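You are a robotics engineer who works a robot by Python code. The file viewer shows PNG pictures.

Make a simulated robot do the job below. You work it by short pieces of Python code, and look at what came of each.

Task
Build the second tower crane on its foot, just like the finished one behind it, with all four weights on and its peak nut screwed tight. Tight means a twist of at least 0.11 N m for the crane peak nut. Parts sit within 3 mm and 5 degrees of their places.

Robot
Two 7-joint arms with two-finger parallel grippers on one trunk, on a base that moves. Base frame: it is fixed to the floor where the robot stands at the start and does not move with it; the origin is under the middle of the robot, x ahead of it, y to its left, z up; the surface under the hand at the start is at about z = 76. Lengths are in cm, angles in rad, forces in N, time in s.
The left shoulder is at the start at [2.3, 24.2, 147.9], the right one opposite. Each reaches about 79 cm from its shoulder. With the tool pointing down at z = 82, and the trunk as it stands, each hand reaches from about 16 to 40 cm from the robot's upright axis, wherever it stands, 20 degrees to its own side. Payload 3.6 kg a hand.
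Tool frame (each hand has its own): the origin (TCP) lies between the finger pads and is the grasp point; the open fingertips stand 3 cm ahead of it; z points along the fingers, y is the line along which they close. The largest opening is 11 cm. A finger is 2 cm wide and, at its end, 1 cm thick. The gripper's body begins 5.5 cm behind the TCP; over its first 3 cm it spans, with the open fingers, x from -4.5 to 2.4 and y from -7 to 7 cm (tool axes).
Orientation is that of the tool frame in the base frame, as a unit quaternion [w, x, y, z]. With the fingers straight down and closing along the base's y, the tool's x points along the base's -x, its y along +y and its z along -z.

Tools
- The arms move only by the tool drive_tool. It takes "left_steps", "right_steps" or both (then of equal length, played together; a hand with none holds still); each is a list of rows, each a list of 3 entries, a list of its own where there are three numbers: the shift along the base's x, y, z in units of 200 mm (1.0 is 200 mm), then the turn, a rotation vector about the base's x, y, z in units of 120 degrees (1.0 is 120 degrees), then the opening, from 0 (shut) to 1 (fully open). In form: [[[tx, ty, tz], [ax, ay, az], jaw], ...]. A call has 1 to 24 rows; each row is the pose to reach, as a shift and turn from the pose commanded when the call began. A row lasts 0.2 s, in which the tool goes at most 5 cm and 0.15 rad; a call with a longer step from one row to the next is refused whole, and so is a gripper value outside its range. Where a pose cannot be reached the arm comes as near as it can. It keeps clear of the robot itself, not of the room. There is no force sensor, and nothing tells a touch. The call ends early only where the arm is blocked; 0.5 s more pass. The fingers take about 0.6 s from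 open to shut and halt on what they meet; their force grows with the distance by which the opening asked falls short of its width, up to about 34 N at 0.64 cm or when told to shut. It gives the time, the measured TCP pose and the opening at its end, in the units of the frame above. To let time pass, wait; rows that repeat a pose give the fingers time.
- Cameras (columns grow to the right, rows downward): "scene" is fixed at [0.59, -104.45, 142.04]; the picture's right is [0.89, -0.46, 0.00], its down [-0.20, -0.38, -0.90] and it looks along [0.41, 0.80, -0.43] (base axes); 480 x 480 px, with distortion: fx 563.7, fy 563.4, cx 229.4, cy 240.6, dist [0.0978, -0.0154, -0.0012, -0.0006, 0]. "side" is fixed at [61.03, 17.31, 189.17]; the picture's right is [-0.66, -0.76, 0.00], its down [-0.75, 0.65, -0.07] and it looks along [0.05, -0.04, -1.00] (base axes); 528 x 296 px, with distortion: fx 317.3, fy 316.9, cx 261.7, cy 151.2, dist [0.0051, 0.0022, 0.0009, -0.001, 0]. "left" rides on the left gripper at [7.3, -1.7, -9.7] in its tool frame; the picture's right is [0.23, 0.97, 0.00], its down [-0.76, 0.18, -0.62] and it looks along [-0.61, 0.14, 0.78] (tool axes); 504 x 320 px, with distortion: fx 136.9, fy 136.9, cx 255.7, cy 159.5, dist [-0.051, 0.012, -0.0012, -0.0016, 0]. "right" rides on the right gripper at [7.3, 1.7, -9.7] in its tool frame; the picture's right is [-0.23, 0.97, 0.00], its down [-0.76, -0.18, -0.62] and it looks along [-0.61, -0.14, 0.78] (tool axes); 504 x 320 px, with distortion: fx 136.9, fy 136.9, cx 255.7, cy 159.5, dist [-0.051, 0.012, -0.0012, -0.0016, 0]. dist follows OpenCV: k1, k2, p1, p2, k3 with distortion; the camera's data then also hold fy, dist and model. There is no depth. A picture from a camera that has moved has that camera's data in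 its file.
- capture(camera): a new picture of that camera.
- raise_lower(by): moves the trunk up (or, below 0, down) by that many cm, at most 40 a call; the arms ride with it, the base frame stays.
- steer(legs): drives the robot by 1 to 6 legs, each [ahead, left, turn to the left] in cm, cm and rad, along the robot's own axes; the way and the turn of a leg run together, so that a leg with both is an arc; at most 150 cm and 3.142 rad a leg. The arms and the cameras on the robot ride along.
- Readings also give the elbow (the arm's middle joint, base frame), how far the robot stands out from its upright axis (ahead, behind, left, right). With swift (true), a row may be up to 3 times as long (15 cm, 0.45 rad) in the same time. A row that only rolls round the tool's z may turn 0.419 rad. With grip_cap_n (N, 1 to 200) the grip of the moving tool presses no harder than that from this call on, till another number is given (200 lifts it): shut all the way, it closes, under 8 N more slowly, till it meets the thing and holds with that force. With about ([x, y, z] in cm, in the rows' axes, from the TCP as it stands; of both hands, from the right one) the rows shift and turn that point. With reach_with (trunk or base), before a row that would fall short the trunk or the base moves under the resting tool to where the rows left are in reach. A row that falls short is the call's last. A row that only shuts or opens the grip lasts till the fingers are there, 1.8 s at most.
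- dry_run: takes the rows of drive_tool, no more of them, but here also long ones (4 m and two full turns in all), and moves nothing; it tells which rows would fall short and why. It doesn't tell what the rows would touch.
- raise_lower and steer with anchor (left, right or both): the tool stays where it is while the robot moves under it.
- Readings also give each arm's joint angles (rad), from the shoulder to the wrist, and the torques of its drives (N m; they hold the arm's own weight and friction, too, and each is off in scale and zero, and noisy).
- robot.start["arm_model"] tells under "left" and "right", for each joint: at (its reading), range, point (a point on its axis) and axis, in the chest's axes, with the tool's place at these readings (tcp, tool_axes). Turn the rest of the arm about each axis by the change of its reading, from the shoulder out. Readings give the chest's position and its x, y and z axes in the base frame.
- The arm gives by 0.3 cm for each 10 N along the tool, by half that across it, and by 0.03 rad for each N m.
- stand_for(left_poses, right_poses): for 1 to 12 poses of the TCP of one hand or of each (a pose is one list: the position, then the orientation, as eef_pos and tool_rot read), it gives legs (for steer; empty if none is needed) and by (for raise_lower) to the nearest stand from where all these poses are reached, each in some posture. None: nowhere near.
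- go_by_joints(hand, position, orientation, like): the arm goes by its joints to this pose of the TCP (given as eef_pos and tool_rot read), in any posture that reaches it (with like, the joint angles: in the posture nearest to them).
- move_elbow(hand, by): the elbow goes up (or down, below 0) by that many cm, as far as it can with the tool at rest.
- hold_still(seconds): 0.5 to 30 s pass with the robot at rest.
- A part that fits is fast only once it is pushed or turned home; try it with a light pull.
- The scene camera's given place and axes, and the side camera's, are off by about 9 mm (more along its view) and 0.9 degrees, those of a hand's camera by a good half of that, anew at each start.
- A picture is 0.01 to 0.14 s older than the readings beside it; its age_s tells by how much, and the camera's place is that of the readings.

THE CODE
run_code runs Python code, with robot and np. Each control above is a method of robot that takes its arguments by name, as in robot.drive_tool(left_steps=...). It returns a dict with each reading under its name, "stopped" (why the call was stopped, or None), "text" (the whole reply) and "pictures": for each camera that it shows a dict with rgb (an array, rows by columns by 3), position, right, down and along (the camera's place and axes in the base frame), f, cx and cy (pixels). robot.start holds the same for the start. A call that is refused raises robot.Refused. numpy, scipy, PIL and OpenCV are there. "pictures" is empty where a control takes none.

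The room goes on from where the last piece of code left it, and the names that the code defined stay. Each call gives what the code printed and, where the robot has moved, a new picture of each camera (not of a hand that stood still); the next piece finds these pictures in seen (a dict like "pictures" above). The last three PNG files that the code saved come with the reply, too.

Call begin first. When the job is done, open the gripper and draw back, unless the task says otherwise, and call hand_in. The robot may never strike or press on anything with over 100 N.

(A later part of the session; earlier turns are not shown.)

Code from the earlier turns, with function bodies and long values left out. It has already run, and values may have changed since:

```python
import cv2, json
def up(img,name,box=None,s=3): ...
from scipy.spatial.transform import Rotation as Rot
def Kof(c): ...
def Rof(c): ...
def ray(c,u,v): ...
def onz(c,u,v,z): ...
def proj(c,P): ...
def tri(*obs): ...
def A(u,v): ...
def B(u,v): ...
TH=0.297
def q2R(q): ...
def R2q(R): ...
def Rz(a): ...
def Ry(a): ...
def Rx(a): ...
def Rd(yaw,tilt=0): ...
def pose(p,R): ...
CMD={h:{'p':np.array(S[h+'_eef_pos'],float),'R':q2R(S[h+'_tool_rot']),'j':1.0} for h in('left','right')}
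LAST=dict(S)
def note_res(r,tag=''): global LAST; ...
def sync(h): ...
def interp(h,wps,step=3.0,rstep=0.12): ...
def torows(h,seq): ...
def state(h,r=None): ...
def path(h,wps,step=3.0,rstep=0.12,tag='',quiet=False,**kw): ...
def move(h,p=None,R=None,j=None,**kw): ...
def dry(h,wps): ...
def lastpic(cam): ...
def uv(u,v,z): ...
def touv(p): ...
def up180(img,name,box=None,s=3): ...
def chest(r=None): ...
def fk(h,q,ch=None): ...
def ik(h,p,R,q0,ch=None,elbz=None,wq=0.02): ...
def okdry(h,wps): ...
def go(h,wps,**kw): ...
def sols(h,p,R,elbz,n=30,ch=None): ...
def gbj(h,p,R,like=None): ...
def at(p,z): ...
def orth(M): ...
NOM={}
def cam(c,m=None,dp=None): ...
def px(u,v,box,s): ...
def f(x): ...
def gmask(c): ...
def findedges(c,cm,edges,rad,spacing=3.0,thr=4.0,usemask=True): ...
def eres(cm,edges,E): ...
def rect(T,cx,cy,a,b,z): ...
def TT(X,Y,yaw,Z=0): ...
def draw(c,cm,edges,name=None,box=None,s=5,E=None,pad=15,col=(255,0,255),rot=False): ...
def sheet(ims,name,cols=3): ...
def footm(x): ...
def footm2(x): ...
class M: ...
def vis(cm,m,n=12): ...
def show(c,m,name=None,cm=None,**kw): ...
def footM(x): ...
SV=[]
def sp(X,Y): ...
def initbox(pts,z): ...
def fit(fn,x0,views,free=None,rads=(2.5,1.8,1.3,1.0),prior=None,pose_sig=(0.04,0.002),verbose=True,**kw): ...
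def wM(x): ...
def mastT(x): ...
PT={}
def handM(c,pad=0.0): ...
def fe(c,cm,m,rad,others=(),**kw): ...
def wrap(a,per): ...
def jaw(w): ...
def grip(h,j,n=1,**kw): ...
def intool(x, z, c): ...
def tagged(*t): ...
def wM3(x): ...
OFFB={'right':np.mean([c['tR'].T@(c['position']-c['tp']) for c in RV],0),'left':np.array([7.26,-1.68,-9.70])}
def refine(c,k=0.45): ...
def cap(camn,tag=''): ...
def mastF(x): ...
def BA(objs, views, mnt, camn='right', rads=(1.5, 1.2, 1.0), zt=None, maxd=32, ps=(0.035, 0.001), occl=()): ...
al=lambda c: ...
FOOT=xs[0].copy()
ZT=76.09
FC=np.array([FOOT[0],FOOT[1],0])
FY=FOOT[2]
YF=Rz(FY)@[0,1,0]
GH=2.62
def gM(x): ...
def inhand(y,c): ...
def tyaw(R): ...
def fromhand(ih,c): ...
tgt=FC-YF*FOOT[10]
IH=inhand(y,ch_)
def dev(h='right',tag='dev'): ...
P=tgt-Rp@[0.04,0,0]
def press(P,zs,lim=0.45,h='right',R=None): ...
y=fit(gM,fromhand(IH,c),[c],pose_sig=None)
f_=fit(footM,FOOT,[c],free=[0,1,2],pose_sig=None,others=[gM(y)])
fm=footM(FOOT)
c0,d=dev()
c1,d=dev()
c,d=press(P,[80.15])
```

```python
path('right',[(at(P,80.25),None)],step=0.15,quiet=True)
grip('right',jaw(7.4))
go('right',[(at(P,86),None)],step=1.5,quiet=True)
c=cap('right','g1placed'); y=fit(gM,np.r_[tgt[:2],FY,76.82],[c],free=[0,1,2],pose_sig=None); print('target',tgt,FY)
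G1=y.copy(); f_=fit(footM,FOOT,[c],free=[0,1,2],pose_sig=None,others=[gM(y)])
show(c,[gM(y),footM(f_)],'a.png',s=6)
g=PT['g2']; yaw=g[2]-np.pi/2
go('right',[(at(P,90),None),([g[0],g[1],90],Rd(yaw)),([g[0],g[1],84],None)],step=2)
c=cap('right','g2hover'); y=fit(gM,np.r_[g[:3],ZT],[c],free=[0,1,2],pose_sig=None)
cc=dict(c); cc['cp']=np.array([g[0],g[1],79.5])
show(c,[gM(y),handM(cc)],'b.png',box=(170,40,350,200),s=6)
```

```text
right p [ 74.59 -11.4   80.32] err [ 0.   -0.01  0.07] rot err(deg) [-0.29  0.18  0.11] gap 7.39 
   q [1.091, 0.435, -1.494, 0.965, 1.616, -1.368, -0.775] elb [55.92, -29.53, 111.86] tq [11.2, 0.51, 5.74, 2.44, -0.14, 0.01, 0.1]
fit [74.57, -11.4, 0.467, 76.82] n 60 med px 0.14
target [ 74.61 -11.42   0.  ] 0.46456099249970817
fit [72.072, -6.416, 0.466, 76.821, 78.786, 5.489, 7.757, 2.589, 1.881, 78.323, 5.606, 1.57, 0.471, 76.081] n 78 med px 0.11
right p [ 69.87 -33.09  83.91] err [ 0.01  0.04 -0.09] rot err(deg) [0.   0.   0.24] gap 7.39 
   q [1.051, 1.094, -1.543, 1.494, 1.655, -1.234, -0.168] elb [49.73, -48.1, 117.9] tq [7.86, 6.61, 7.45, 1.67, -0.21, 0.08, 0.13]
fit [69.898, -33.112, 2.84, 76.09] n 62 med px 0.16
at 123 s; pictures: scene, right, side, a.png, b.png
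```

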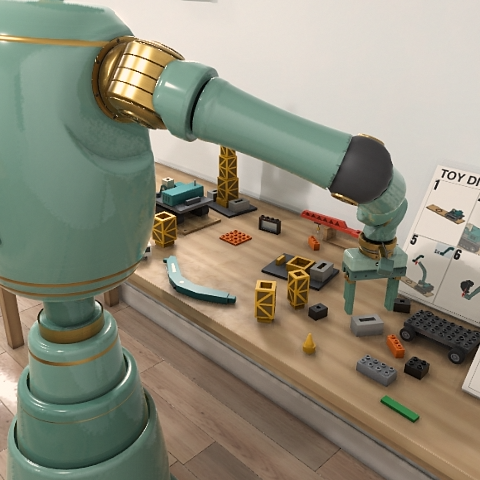

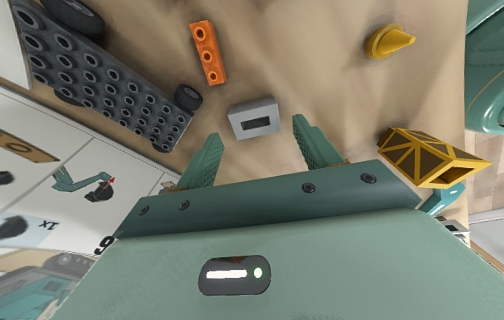

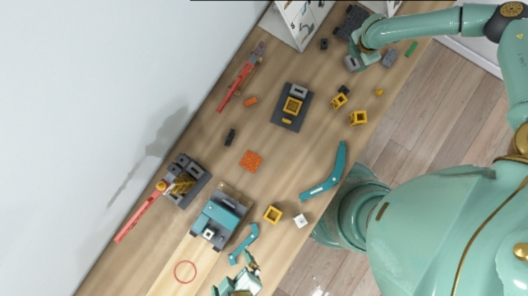

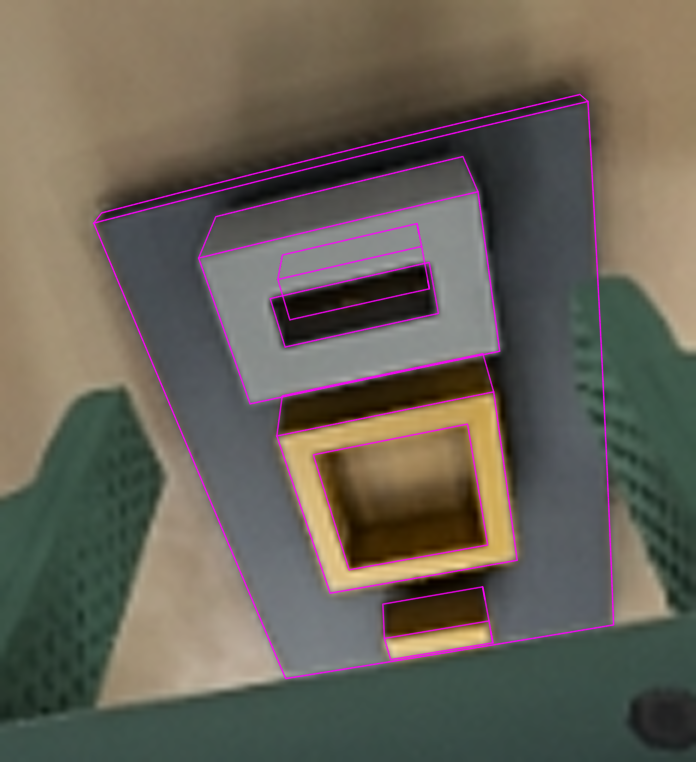

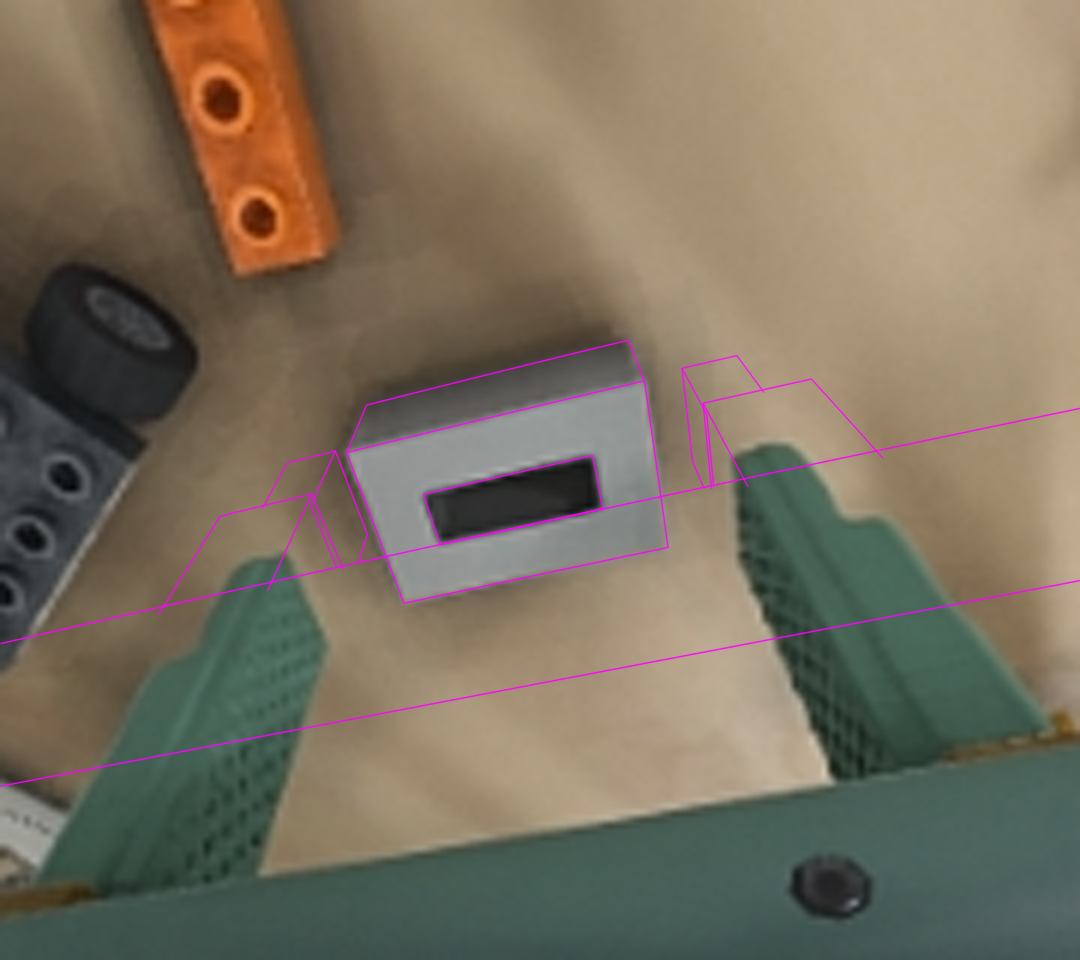

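```python
def pickfit(fn,x0,c,label=''):
    y=fit(fn,x0,[c],free=[0,1,2],pose_sig=None); ih=inhand(y,c); print(label,ih[0].round(3),round(wrap(ih[1],np.pi/2),4)); return y,ih
go('right',[([69.88,-33.12,79.5],None)],step=1.2,quiet=True)
c=cap('right','g2pre'); y,ih0=pickfit(gM,y,c,'pre')
grip('right',0,grip_cap_n=30)
c=cap('right','g2held'); y,IH=pickfit(gM,y,c,'held')
tgt=FC+YF*FOOT[10]
go('right',[([69.88,-33.12,83],None)],step=1.0,quiet=True)
Rp=Rd(FY+np.pi/2-wrap(IH[1],np.pi/2)); P=tgt-Rp@[(IH[0][0]+ih0[0][0])/2,0,0]
go('right',[([69.88,-33.12,90],None),(at(P,90),Rp),(at(P,82.1),None)],step=2)
c,d=dev(); y,ih=pickfit(gM,fromhand(IH,c),c,'over'); print('tgt',tgt)
show(c,[gM(y),footM(FOOT)],'a.png',box=(170,20,350,200),s=5)
```

```text
fit [69.834, -33.053, 2.839, 76.09] n 84 med px 0.13
pre [-0.05  0.07  3.43] 0.002
right p [ 69.84 -33.03  79.55] err [-0.04  0.09  0.05] rot err(deg) [0.   0.   0.08] gap 5.55 
   q [0.974, 1.009, -1.541, 1.351, 1.614, -1.133, -0.243] elb [50.4, -46.33, 115.39] tq [7.92, 6.49, 6.5, 1.88, -0.16, 0.0, 0.12]
fit [69.876, -33.056, 2.84, 76.09] n 71 med px 0.17
held [-0.04  0.01  3.42] 0.0042
right p [69.5  -1.5  82.16] err [-0.1  -0.06  0.06] rot err(deg) [-0.16 -0.04 -0.07] gap 5.55 
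   q [1.115, 0.283, -1.532, 1.068, 1.581, -1.463, -0.468] elb [56.08, -24.86, 111.94] tq [11.31, -0.48, 6.25, 3.13, -0.2, 0.06, 0.12]
  cmd [69.6  -1.44 82.1 ] dev [-0.08 -0.1   0.06] tilt [-0.09 -0.02 -0.04] gap 5.55 tq [11.31, -0.48, 6.25, 3.13, -0.2, 0.06, 0.12]
fit [69.527, -1.447, 3.6, 78.701] n 71 med px 0.32
over [-0.06  0.02  3.42] -0.0008
tgt [69.58 -1.4   0.  ]
at 131 s; pictures: scene, right, side, a.png
```

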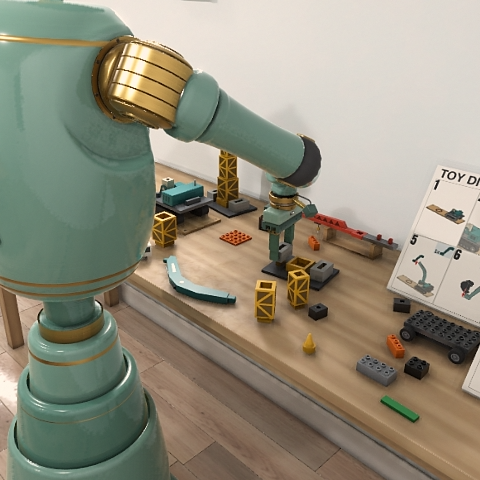

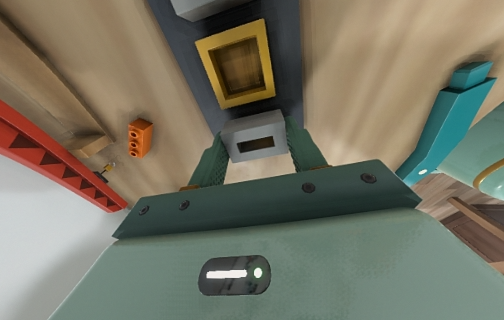

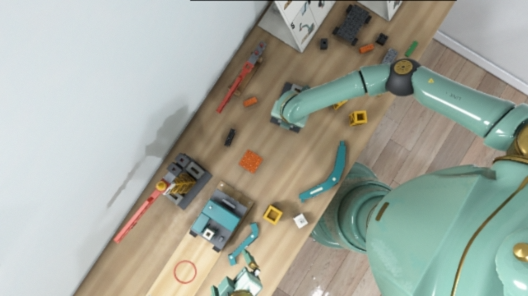

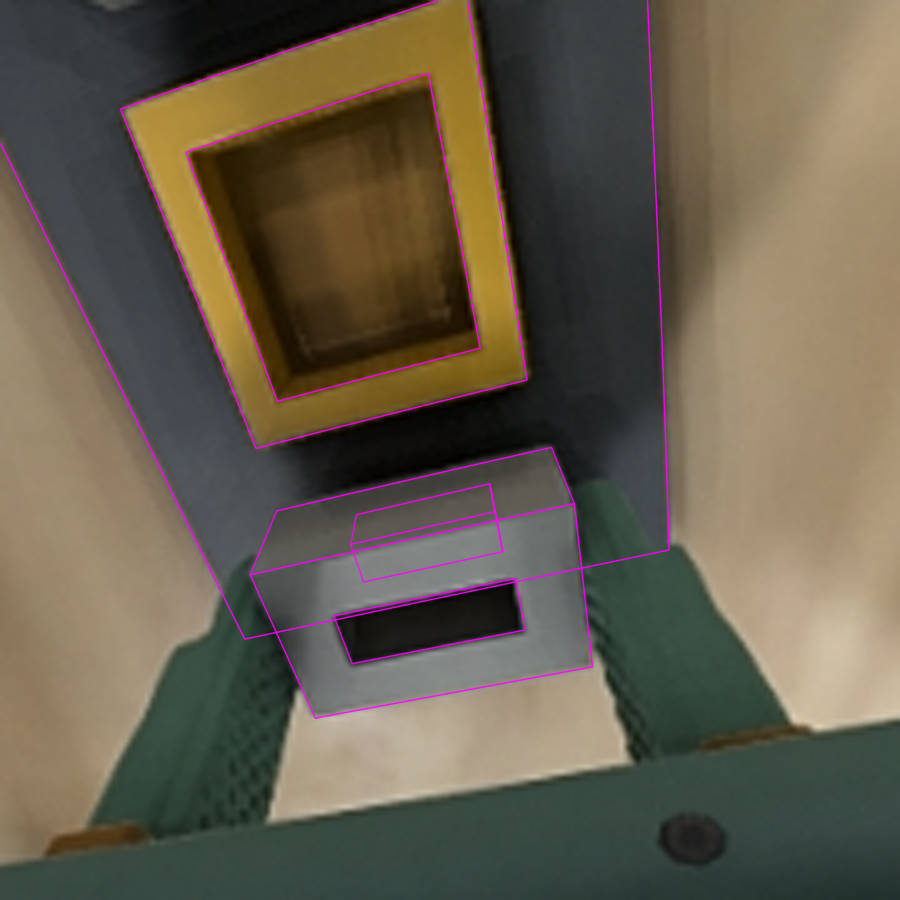

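```python
f_=fit(footM,FOOT,[c],free=[0,1,2],pose_sig=None,others=[gM(y),gM(G1)])
t2=np.r_[f_[:2],0]+Rz(f_[2])@[0,FOOT[10],0]; e=t2-np.r_[y[:2],0]; print('err',e)
P=P+0.7*e
c,d=press(P,[82.0,81.35],lim=0.25)
if d[2]<0.25: c,d=press(P,[80.8,80.4,80.0],lim=0.4)
```

```text
fit [72.067, -6.425, 0.463, 76.821, 78.786, 5.489, 7.757, 2.589, 1.881, 78.323, 5.606, 1.57, 0.471, 76.081] n 248 med px 0.13
err [0.04 0.04 0.  ]
  cmd [69.63 -1.41 82.  ] dev [-0.03 -0.21  0.05] tilt [-0.06  0.03  0.07] gap 5.55 tq [11.29, -1.26, 6.64, 3.06, -0.23, 0.03, 0.13]
  cmd [69.63 -1.41 81.35] dev [-0.01 -0.03  0.03] tilt [-0.08  0.04  0.1 ] gap 5.55 tq [11.46, -1.26, 6.48, 2.5, -0.34, 0.08, 0.13]
  cmd [69.63 -1.41 80.8 ] dev [ 0.03 -0.08  0.03] tilt [-0.1   0.03 -0.01] gap 5.55 tq [11.59, -1.04, 6.51, 2.88, -0.3, 0.04, 0.12]
  cmd [69.63 -1.41 80.4 ] dev [-0.01 -0.12  0.09] tilt [-0.11  0.04  0.03] gap 5.55 tq [11.25, -1.47, 6.49, 2.55, -0.32, 0.14, 0.08]
  cmd [69.63 -1.41 80.  ] dev [ 0.03 -0.01  0.4 ] tilt [-0.05  0.01 -0.02] gap 5.55 tq [9.73, -1.63, 5.27, 1.74, -0.4, 0.36, 0.06]
at 136 s; pictures: scene, right, side
```

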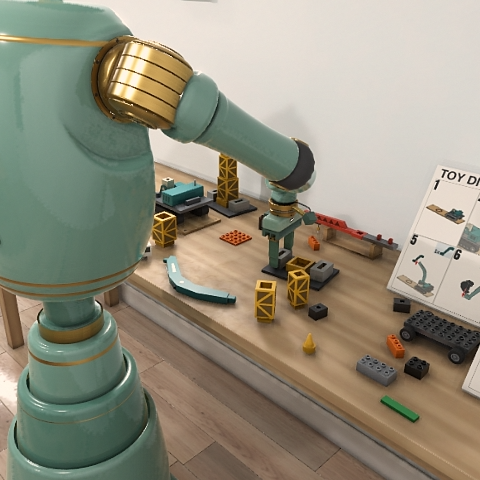

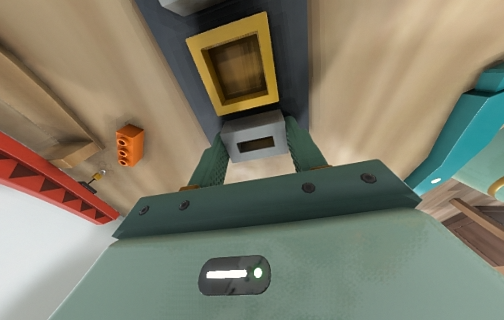

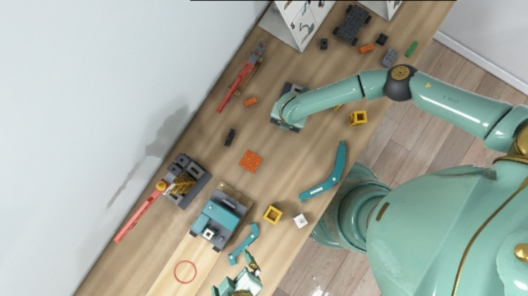

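```python
c,d=press(P,[79.7],lim=1)
path('right',[(at(P,80.28),None)],step=0.2,quiet=True)
grip('right',jaw(7.4))
go('right',[(at(P,86),None)],step=1.5,quiet=True); v1=cap('right','g2placed')
go('right',[(at(FC,88),Rd(FY+0.3),1.0)],step=1.5,quiet=True); v2=cap('right','g2placed')
G2=fit(gM,np.r_[tgt[:2],FY,76.82],[v1,v2]); print('target',tgt,FY)
G1=fit(gM,G1,[v2]+tagged('g1placed'))
f_=fit(footM,FOOT,[v1,v2],free=[0,1,2],others=[gM(G1),gM(G2)])
show(v2,[gM(G1),gM(G2)],'a.png',s=6)
```

```text
cmd [69.63 -1.41 79.7 ] dev [ 0.03 -0.01  0.7 ] tilt [-0.04  0.01 -0.02] gap 5.55 tq [7.99, -1.87, 3.8, 1.24, -0.43, 0.55, 0.06]
right p [69.77 -1.34 80.29] err [0.14 0.07 0.01] rot err(deg) [ 0.    0.   -0.07] gap 7.36 
   q [1.086, 0.246, -1.525, 0.984, 1.553, -1.417, -0.524] elb [55.43, -23.72, 110.67] tq [10.79, -1.57, 5.89, 2.99, -0.15, 0.01, 0.1]
fit [69.605, -1.385, 0.464, 76.984] n 113 med px 0.10
target [69.58 -1.4   0.  ] 0.46456099249970817
fit [74.598, -11.425, 0.466, 76.966] n 119 med px 0.10
fit [72.079, -6.36, 0.464, 76.821, 78.786, 5.489, 7.757, 2.589, 1.881, 78.323, 5.606, 1.57, 0.471, 76.081] n 301 med px 0.14
at 142 s; pictures: scene, right, side, a.png
```

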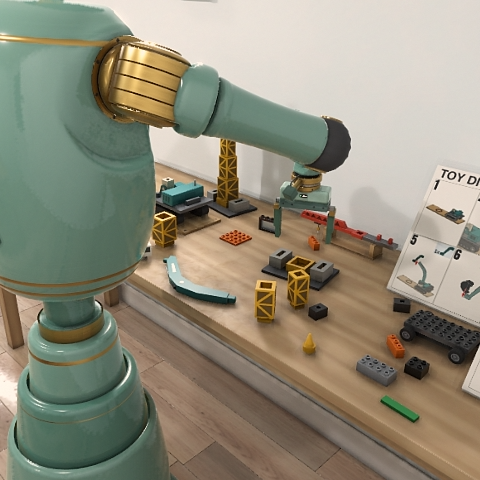

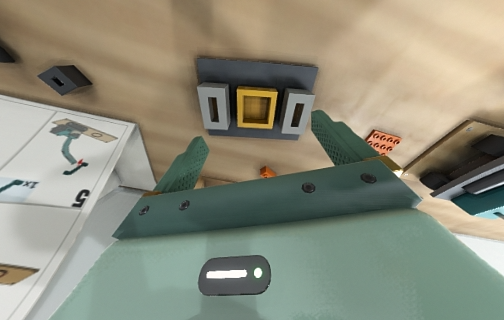

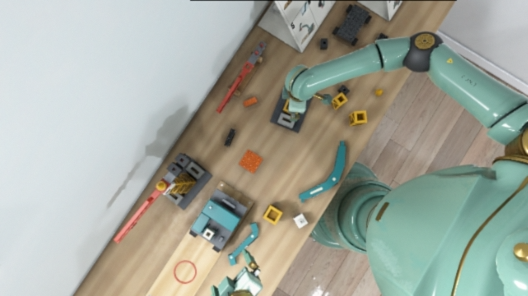

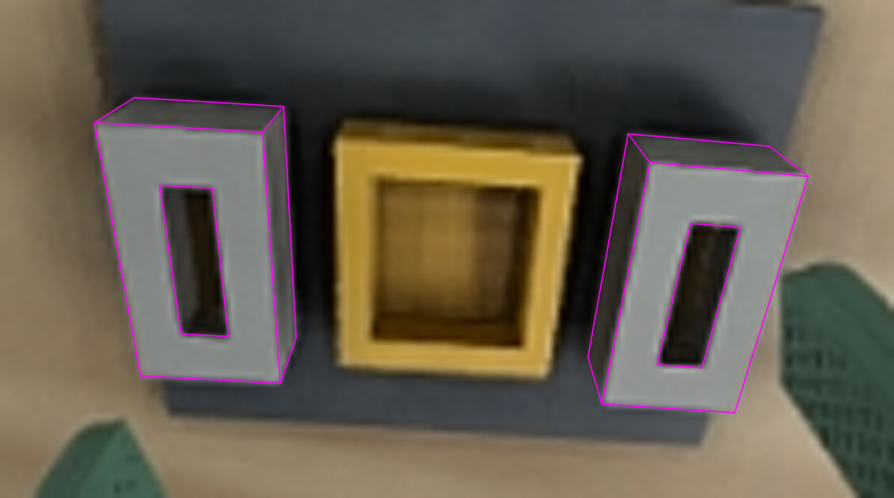

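```python
print(LAST['left_joint angles'],touv(CMD['left']['p']))
for p,R in[(uv(42,40,106),CMD['left']['R']),(uv(45,40,104),Rd(TH+0.5,0.2)),(uv(48,42,104),Rd(TH-0.2,0.2))]:
    print(dry('left',[(p,R)]))
for q,el in sols('left',uv(45,40,105),Rd(TH),122,20): print('  ',q,touv(el))
print(dry('right',[(at(FC,95),None),([48.6,23.2,95],Rd(FY)),([48.6,23.2,84],Rd(FY))]))
print(dry('right',[(at(FC,95),None),([40.5,17.7,95],Rd(FY)),([40.5,17.7,80],Rd(FY))]))
```

```text
[0.501, 1.096, -0.257, 2.208, -2.691, 2.051, 2.998] [ 56.6   24.16 108.12]
every row is in reach
every row is in reach
every row is in reach
   [-0.77  1.31  0.87  2.05 -2.4   2.03  2.73] [ 16.54  44.91 122.  ]
   [ 1.47 -0.17  1.53  2.05  1.04  2.03  0.6 ] [ 50.55  11.65 122.  ]
   [ 1.47 -0.17  1.53  2.05 -0.74 -2.03 -1.18] [ 50.55  11.66 122.  ]
   [ 2.37  1.84 -2.27  2.05 -2.4   2.03  2.73] [ 16.54  44.91 122.  ]
right hand would fall short: row 3 (row 3: joint 2 at its end (1 is at the shoulder); short by 5.9 cm and 0.0 rad; the last pose is in reach with the trunk moved by -10.0 cm; with reach_with the robot looks for a place from which the rows are in reach)
every row is in reach
at 142 s; pictures: scene, side
```

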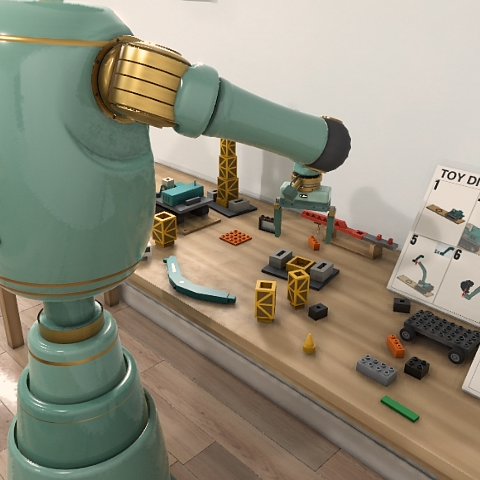

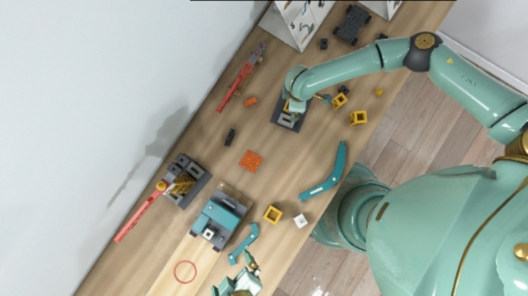

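```python
go('left',[(uv(45,40,106),Rd(TH+0.5,0.2))])
go('right',[(at(FC,96),Rd(FY))],quiet=True)
def drive(legs,**kw):
    r=note_res(robot.steer(legs=[[float(a) for a in l] for l in legs],**kw)); print(r['robot x, y, heading'],touv(np.r_[r['robot x, y, heading'][:2],0]),r['stopped'])
    sync('left'); sync('right'); return r
drive([[0,12,0]])
go('right',[([49,23,96],Rd(FY))])
```

```text
left p [ 31.5   51.42 105.93] err [ 0.18  0.   -0.07] rot err(deg) [-0.24  0.01  0.23] gap 10.98 
   q [-0.391, 1.031, 0.737, 2.192, -2.871, 2.335, 2.978] elb [2.29, 44.77, 113.7] tq [2.6, 10.09, 4.27, 0.61, -0.03, 0.01, 0.1]
[13.89, 6.22, 0.294] [15.1   1.88  0.  ] None
right p [49.13 23.04 95.97] err [ 0.13  0.04 -0.03] rot err(deg) [-0.03  0.11 -0.02] gap 10.97 
   q [1.435, 0.04, -1.719, 1.56, 1.869, -1.698, 1.902] elb [54.14, -5.11, 120.1] tq [9.7, -1.45, 9.04, 2.1, -0.19, 0.11, 0.06]
at 149 s; pictures: scene, right, left, side
```

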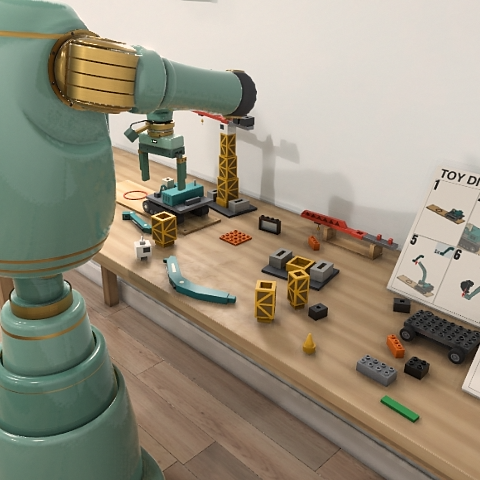

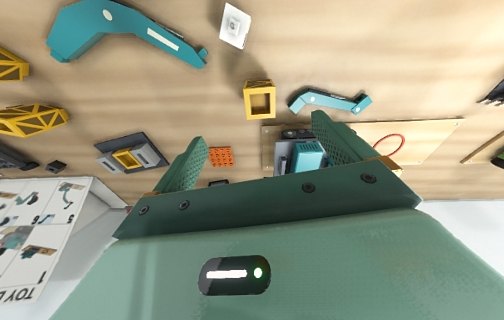

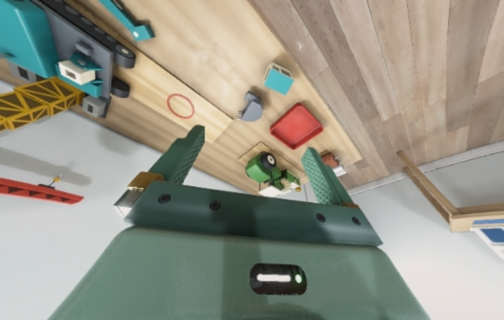

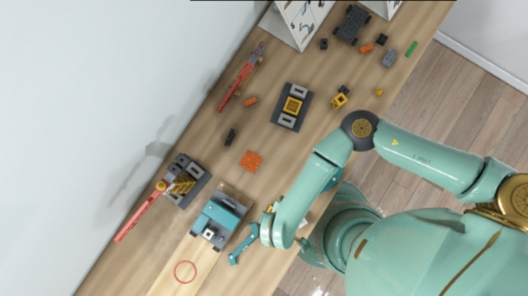

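```python
def resync(h,pics):
    dp=np.mean([((c['tp']-c['cp0'])+(c['position']-c['cR']@OFFB[h]-c['cp0']))/2 for c in pics],0)
    rv=np.mean([(Rot.from_matrix(c['cR0'].T@c['tR']).as_rotvec()+Rot.from_matrix(c['cR0'].T@orth(Rof(c))@NOM[h][1].T).as_rotvec())/2 for c in pics],0)
    dR=Rot.from_rotvec(rv).as_matrix(); print('resync',dp.round(3),(rv*57.3).round(2))
    CMD[h]['p']=CMD[h]['p']+dp; CMD[h]['R']=CMD[h]['R']@dR
    for c in pics: c['cp0']=c['cp0']+dp; c['cR0']=c['cR0']@dR; refine(c)
def survey(views,tag,h='right'):
    out=[]
    for p,a,t in views:
        wp=[(np.array(p,float),Rd(a,t))]
        if okdry(h,wp):
            path(h,wp,rstep=0.14,quiet=True); out.append(cap(h,tag)); print(p,LAST[h+'_joint angles'],LAST[h+'_elbow'])
    return out
def tiles(vs,name,cols=3): sheet([cv2.resize(c['rgb'][0:200,90:420],None,fx=2,fy=2,interpolation=cv2.INTER_CUBIC) for c in vs],name,cols)
SV2=survey([([48.6,23,91],FY,0),([48.6,22,91],FY+1.57,0),([48,22,91],FY+3.14,0),([42,17,89],FY+3.14,0),([41,16,87],FY+2.0,0),([41,14,88],FY+1.3,0.4),([40,17,86],FY+0.6,0),([40,17,86],FY-0.4,0)],'sv2')
resync('right',SV2); tiles(SV2,'sv.png')
```

```text
[48.6, 23, 91] [1.33, 0.019, -1.756, 1.485, 1.747, -1.627, 1.847] [52.85, -4.8, 117.14]
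[48.6, 22, 91] [1.267, 0.063, -1.682, 1.529, 1.716, -1.712, 0.298] [52.88, -6.6, 115.22]
[48, 22, 91] [1.201, 0.063, -1.614, 1.539, 1.688, -1.801, -1.243] [51.93, -6.2, 113.66]
[42, 17, 89] [1.148, 0.166, -1.723, 1.827, 1.592, -1.796, -1.025] [52.38, -10.03, 111.76]
[41, 16, 87] [1.098, 0.188, -1.744, 1.841, 1.524, -1.773, 0.117] [51.32, -10.99, 110.56]
[41, 14, 88] [0.859, 0.503, -1.538, 2.079, 1.164, -1.419, 0.499] [48.2, -21.41, 106.9]
[40, 17, 86] [0.915, 0.159, -1.593, 1.796, 1.47, -1.955, 1.504] [48.26, -10.62, 106.3]
[40, 17, 86] [0.867, 0.161, -1.546, 1.796, 1.454, -1.998, 2.496] [47.28, -10.81, 105.23]
resync [ 0.06 -0.01  0.05] [-0.01 -0.03  0.05]
at 164 s; pictures: scene, right, side, sv.png
```

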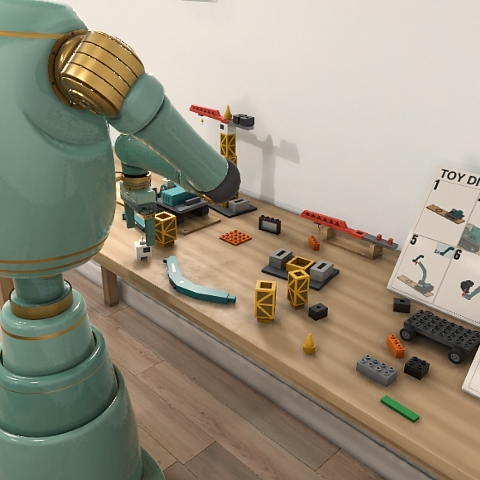

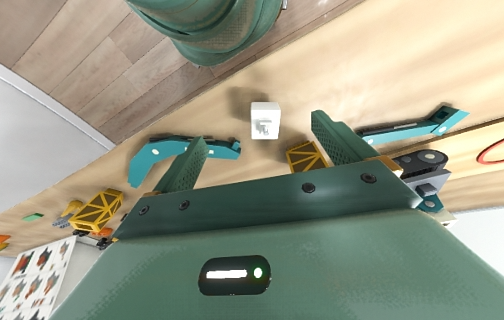

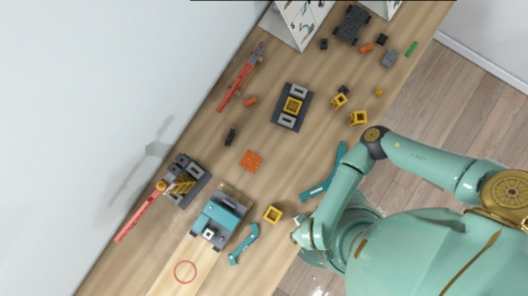

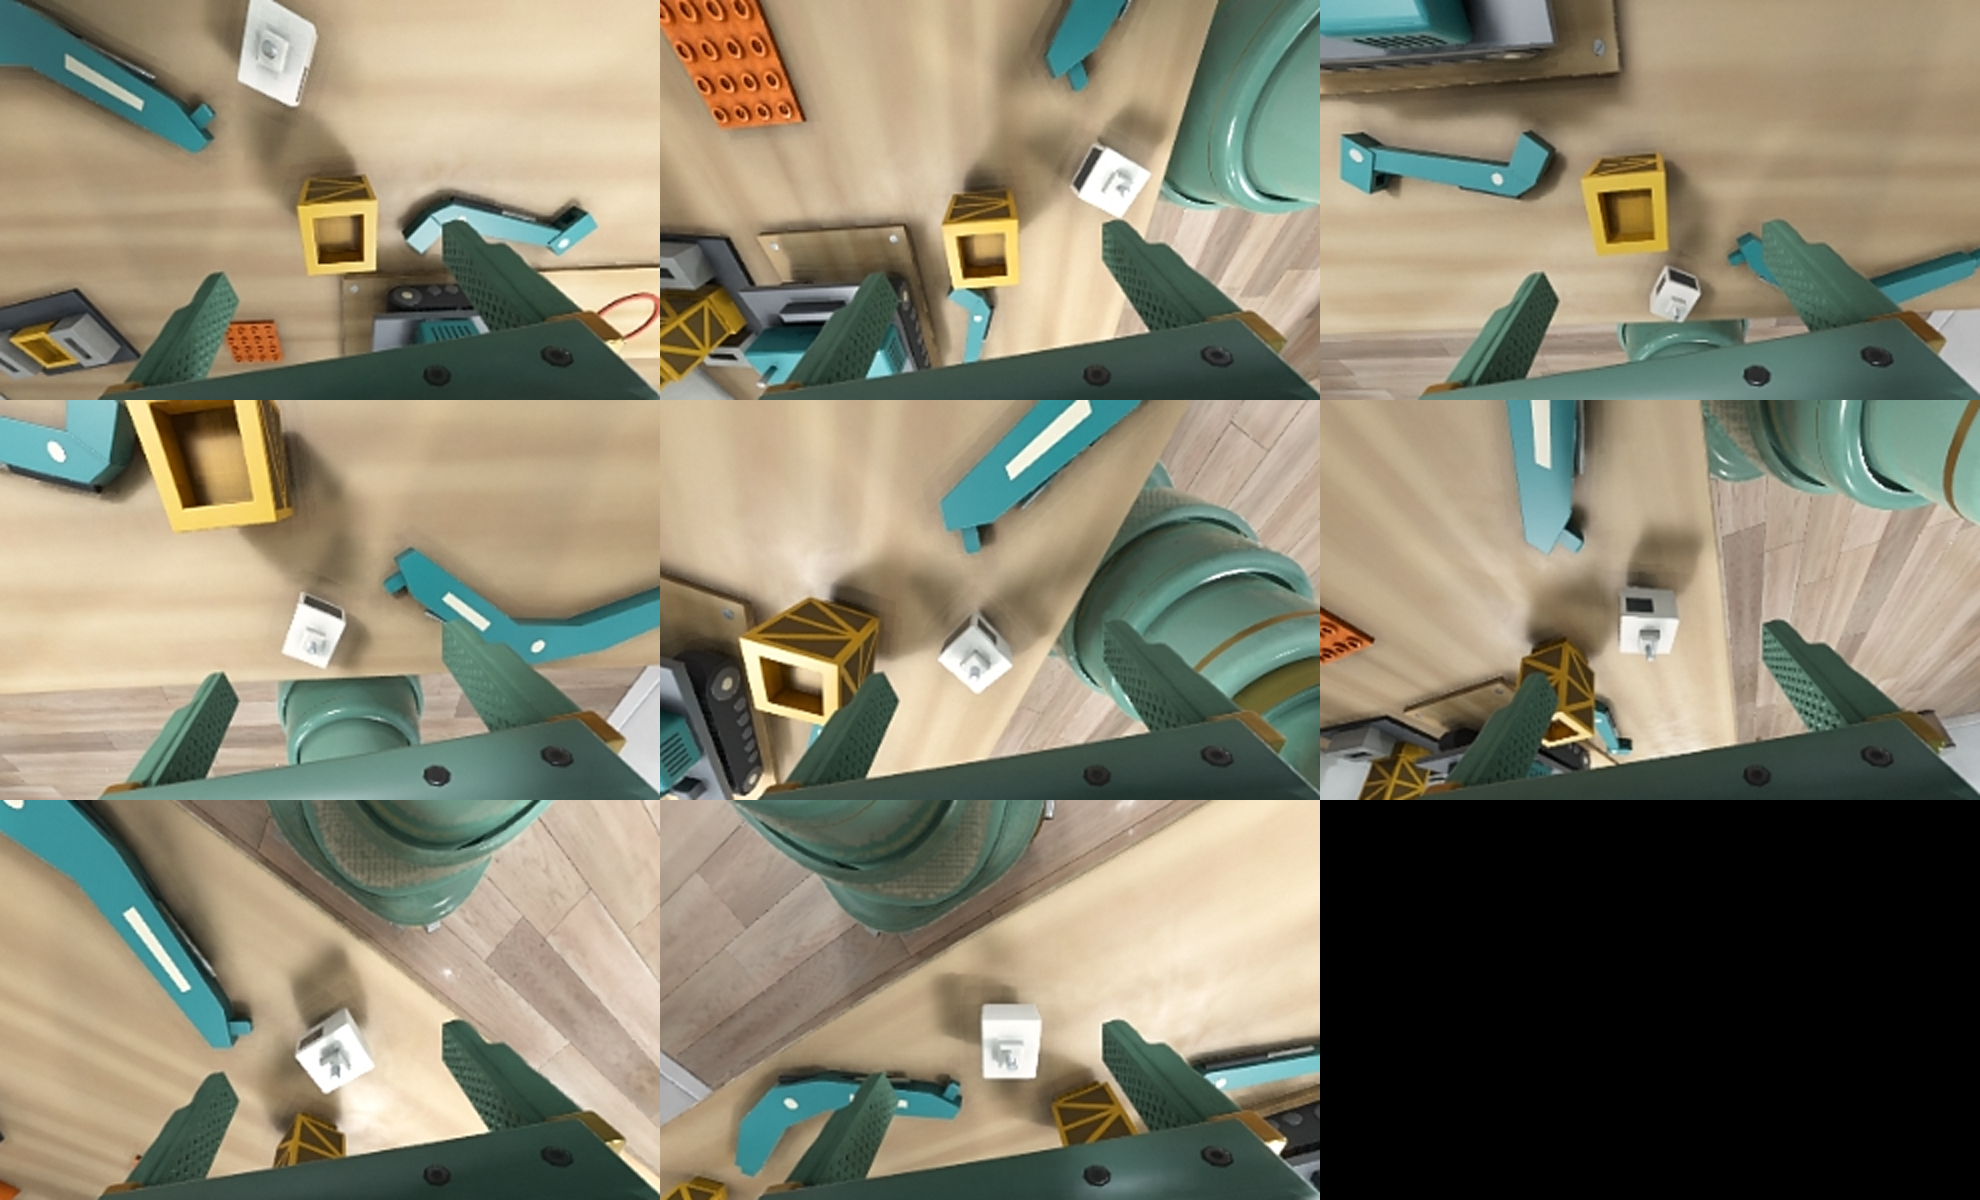

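```python
def sp2(vs,X,Y):
    col,row=X//660,Y//400; return (cam(vs[row*3+col]),90+(X-660*col+.5)/2-.5,(Y-400*row+.5)/2-.5)
def initb(vs,pts,z):
    P=np.array([onz(*sp2(vs,*p),z) for p in pts]); c=P.mean(0); e1=(P[1]-P[0]+P[2]-P[3])/2; e2=(P[3]-P[0]+P[2]-P[1])/2
    return np.array([c[0],c[1],np.arctan2(e2[1],e2[0]),np.linalg.norm(e2)/2,np.linalg.norm(e1)/2])
ic=initb(SV2,[(298,203),(377,199),(376,271),(306,276)],84.15); print(ic)
for z in(80.4,80.8,81.2): print(z,initb(SV2,[(982,1018),(1041,1018),(1036,1078),(983,1077)],z),initb(SV2,[(297,606),(344,621),(327,668),(282,652)],z))
def mastM(x):
    X,Y,yaw,a,z1,h,z0=x[:7]; return M(Rz(yaw),[X,Y,0]).box(0,0,a,a,z0,z1,hole=(h,h))
PT['C']=fit(mastF,np.r_[ic[:4],84.15,1.55],SV2[:5])
def cabM(x):
    X,Y,yaw,a,b,z1,z0=x[:7]; return M(Rz(yaw),[X,Y,0]).box(0,0,a,b,z0,z1)
i_=initb(SV2,[(982,1018),(1041,1018),(1036,1078),(983,1077)],80.6)
PT['cab']=fit(cabM,np.r_[i_,80.6,77.6],SV2)
sheet([show(c,[cabM(PT['cab'])],s=9,pad=10) for c in SV2[1:]],'a.png',4)
sheet([show(c,[mastM(np.r_[PT['C'],77.7])],s=6,pad=10) for c in SV2[:6]],'b.png',3)
r=note_res(robot.move_elbow(hand='right',by=12)); state('right')
```

```text
[48.87 23.58  0.29  2.4   2.35]
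80.4 [40.62 18.06 -0.16  1.91  1.67] [40.83 18.02  3.01  1.81  1.67]
80.8 [40.43 18.06 -0.16  1.86  1.63] [41.   18.03  3.01  1.77  1.64]
81.2 [40.24 18.06 -0.16  1.81  1.59] [41.17 18.04  3.01  1.73  1.6 ]
fit [48.866, 23.604, 0.308, 2.33, 84.213, 1.542] n 319 med px 0.11
fit [40.769, 18.046, -0.172, 1.907, 1.706, 80.267, 77.46] n 208 med px 0.14
right p [39.9  16.99 85.99] err [-0.15  0.   -0.06] rot err(deg) [-0.01  0.03  0.02] gap 10.97 
   q [1.372, 0.037, -2.066, 1.794, 1.546, -1.379, 2.539] elb [53.19, -5.19, 117.43] tq [8.03, -1.64, 7.93, 2.81, -0.06, -0.01, 0.06]
at 165 s; pictures: scene, side, b.png
```

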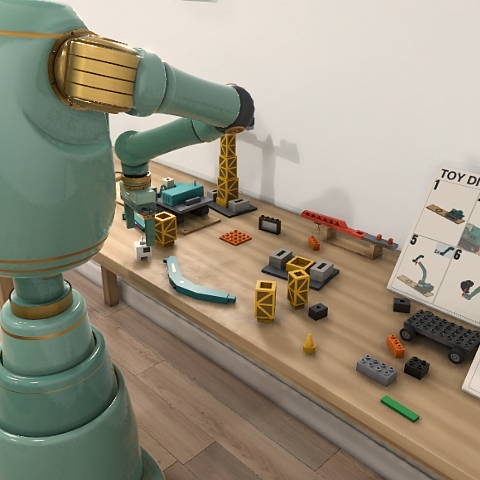

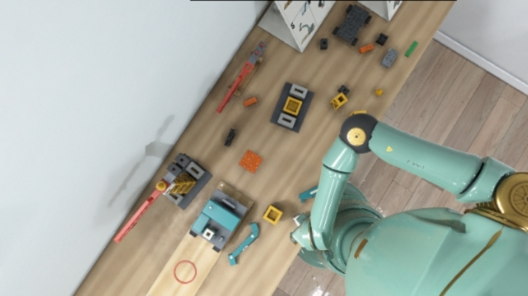

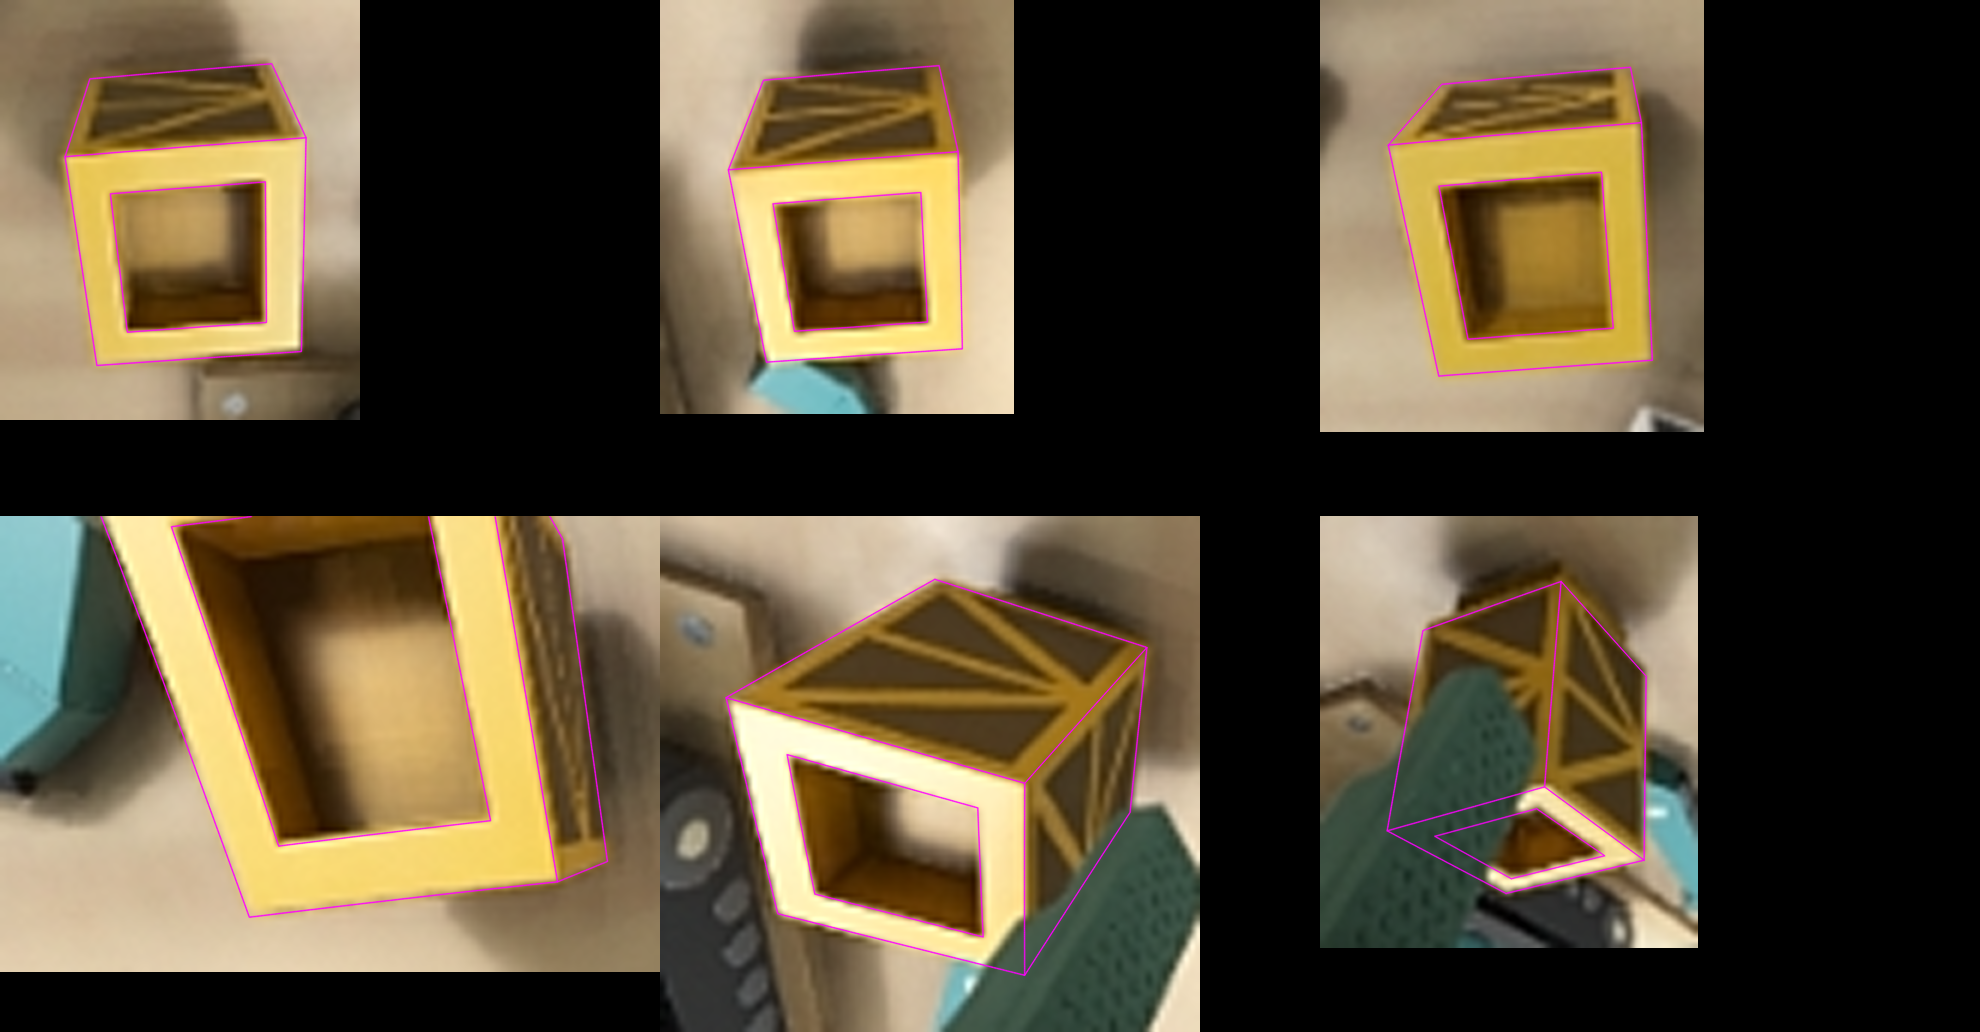

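```python
PT['C']=fit(mastM,np.r_[PT['C'],77.7],SV2[:6])
occ=None
PT['A']=fit(mastM,np.r_[PT['A'][:6],77.7],[SV[i] for i in(1,2,4,5,6,7)]); PT['B']=fit(mastM,np.r_[PT['B'][:6],77.7],[SV[i] for i in(0,1,2,3,4,5,8,10)])
def mk(k):
    a,z1,h,z0=PT[k][3:7]
    return lambda x: M(Rz(x[2]),[x[0],x[1],x[3]]).box(0,0,a,a,z0-ZT,z1-ZT,hole=(h,h))
CM=mk('C'); g=PT['C']; yaw=g[2]+np.pi/2
go('right',[([40,17,92],None),([g[0],g[1],92],Rd(yaw),jaw(7.0)),([g[0],g[1],88],None)],step=2,rstep=0.14)
c=cap('right','Chover'); y,ih=pickfit(CM,np.r_[g[:3],ZT],c,'hover')
go('right',[([y[0],y[1],83.2],None)],step=1.2,quiet=True)
c=cap('right','Cpre'); y,ih0=pickfit(CM,y,c,'pre')
show(c,CM(y),'a.png',s=7,pad=25)
```

```text
fit [48.869, 23.61, 0.309, 2.332, 84.181, 1.544, 77.492] n 414 med px 0.14
fit [53.857, -19.865, 0.932, 1.99, 84.184, 1.214, 77.921] n 266 med px 0.13
fit [62.598, -18.989, -0.061, 1.662, 84.177, 0.9, 77.959] n 313 med px 0.15
right p [48.88 23.68 88.09] err [0.01 0.07 0.09] rot err(deg) [-0.48 -0.07 -0.03] gap 6.98 
   q [1.311, -0.028, -1.829, 1.379, 1.716, -1.524, 0.358] elb [52.15, -3.52, 116.16] tq [10.08, -2.5, 7.67, 2.44, -0.18, 0.08, 0.11]
fit [48.801, 23.617, 0.303, 76.09] n 81 med px 0.16
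hover [-0.1   0.07 11.93] -0.0051
fit [48.843, 23.653, 0.303, 76.09] n 90 med px 0.16
pre [-0.06 -0.03  7.08] -0.0057
at 171 s; pictures: scene, right, side, a.png
```

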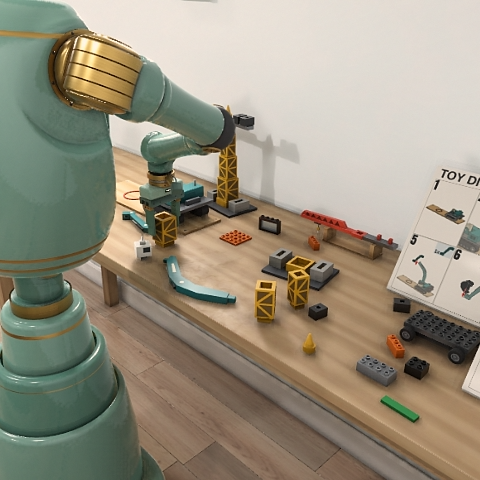

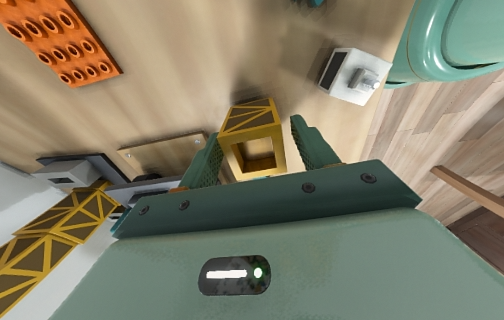

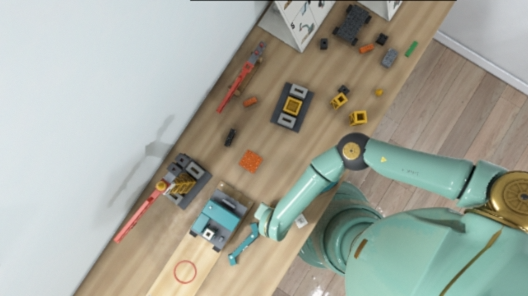

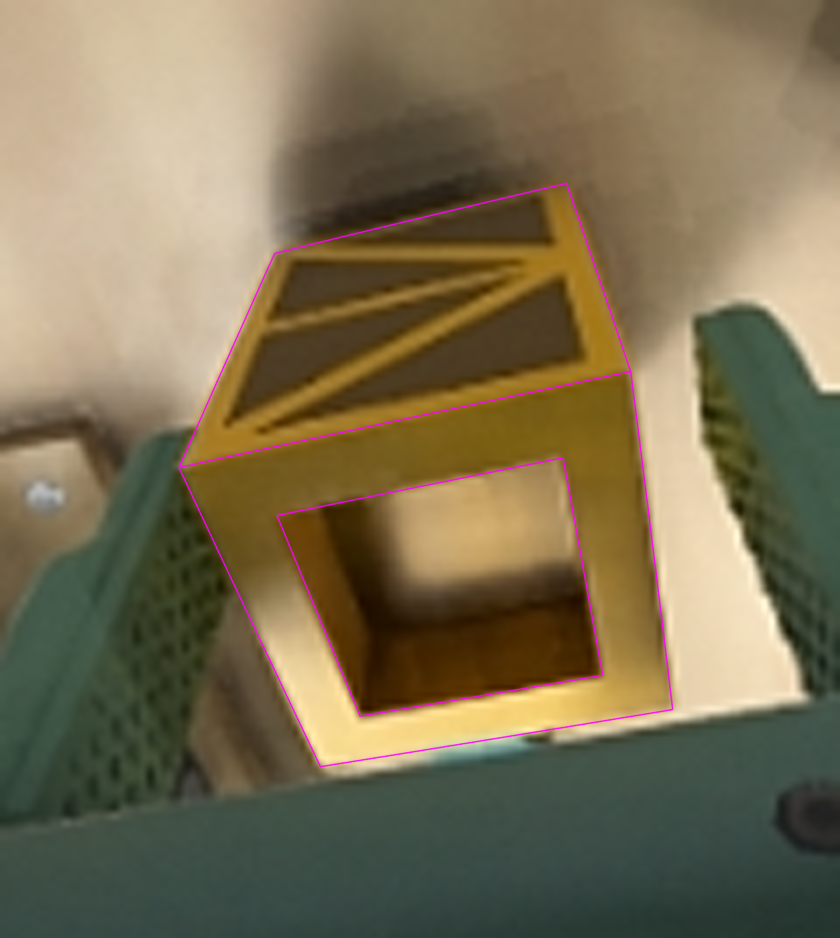

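```python
grip('right',0,grip_cap_n=34)
c=cap('right','Cheld'); y,IH=pickfit(CM,y,c,'held')
p0=CMD['right']['p'].copy()
go('right',[(at(p0,85),None)],step=0.6,quiet=True)
Rp=Rd(FY+np.pi/2-wrap(IH[1],np.pi/2)*0.5); P=FC-Rp@[(IH[0][0]+ih0[0][0])/2,0,0]
go('right',[(at(p0,95),None),(at(P,95),Rp),(at(P,88),None)],step=2.5)
c,d=dev(); y,ih=pickfit(CM,fromhand(IH,c),c,'over')
def baseM(x):  # foot with both grey weights
    f=FOOT.copy(); f[:3]=x[:3]; X,Y,yaw,zp,zs,a,b,so,si,zt,ty,ta,tb,z0=f; m=M(Rz(yaw),[X,Y,x[3]])
    m.box(0,0,a,b,z0,zp); m.box(0,0,so,so,zp,zs,hole=(si,si))
    for s_ in(1,-1): m.box(0,s_*ty,2.783,1.677,zp+.03,zp+.1+GH,hole=(1.647,.548))
    return m
f_=fit(baseM,np.r_[FOOT[:3],0],[c],free=[0,1,2],pose_sig=None,others=[CM(y)]); print('err',f_[:2]-y[:2])
show(c,[CM(y),baseM(f_)],'a.png',s=6,pad=15)
```

```text
right p [48.77 23.61 83.15] err [-0.03 -0.01 -0.05] rot err(deg) [-0.3  -0.21  0.13] gap 4.64 
   q [1.206, -0.061, -1.852, 1.25, 1.616, -1.443, 0.272] elb [50.36, -2.83, 113.51] tq [9.71, -4.31, 7.22, 2.48, -0.14, 0.03, 0.1]
fit [48.822, 23.629, 0.302, 76.09] n 74 med px 0.17
held [-0.05 -0.01  7.09] -0.0072
right p [72.13 -6.47 88.  ] err [ 0.01 -0.01  0.  ] rot err(deg) [-0.12 -0.2  -0.07] gap 4.65 
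   q [1.255, 0.707, -1.59, 1.278, 1.766, -1.449, -0.71] elb [53.23, -25.85, 117.3] tq [11.22, 1.61, 7.84, 1.48, -0.13, -0.04, 0.12]
  cmd [72.12 -6.46 88.  ] dev [ 0.02 -0.02 -0.05] tilt [-0.08 -0.11 -0.07] gap 4.65 tq [11.22, 1.61, 7.84, 1.48, -0.13, -0.04, 0.12]
fit [72.125, -6.413, 0.445, 80.885] n 74 med px 0.24
over [-0.07 -0.02  7.09] -0.0222
fit [72.135, -6.479, 0.467, 0.0] n 166 med px 0.16
err [ 0.01 -0.07]
at 179 s; pictures: scene, right, side, a.png
```

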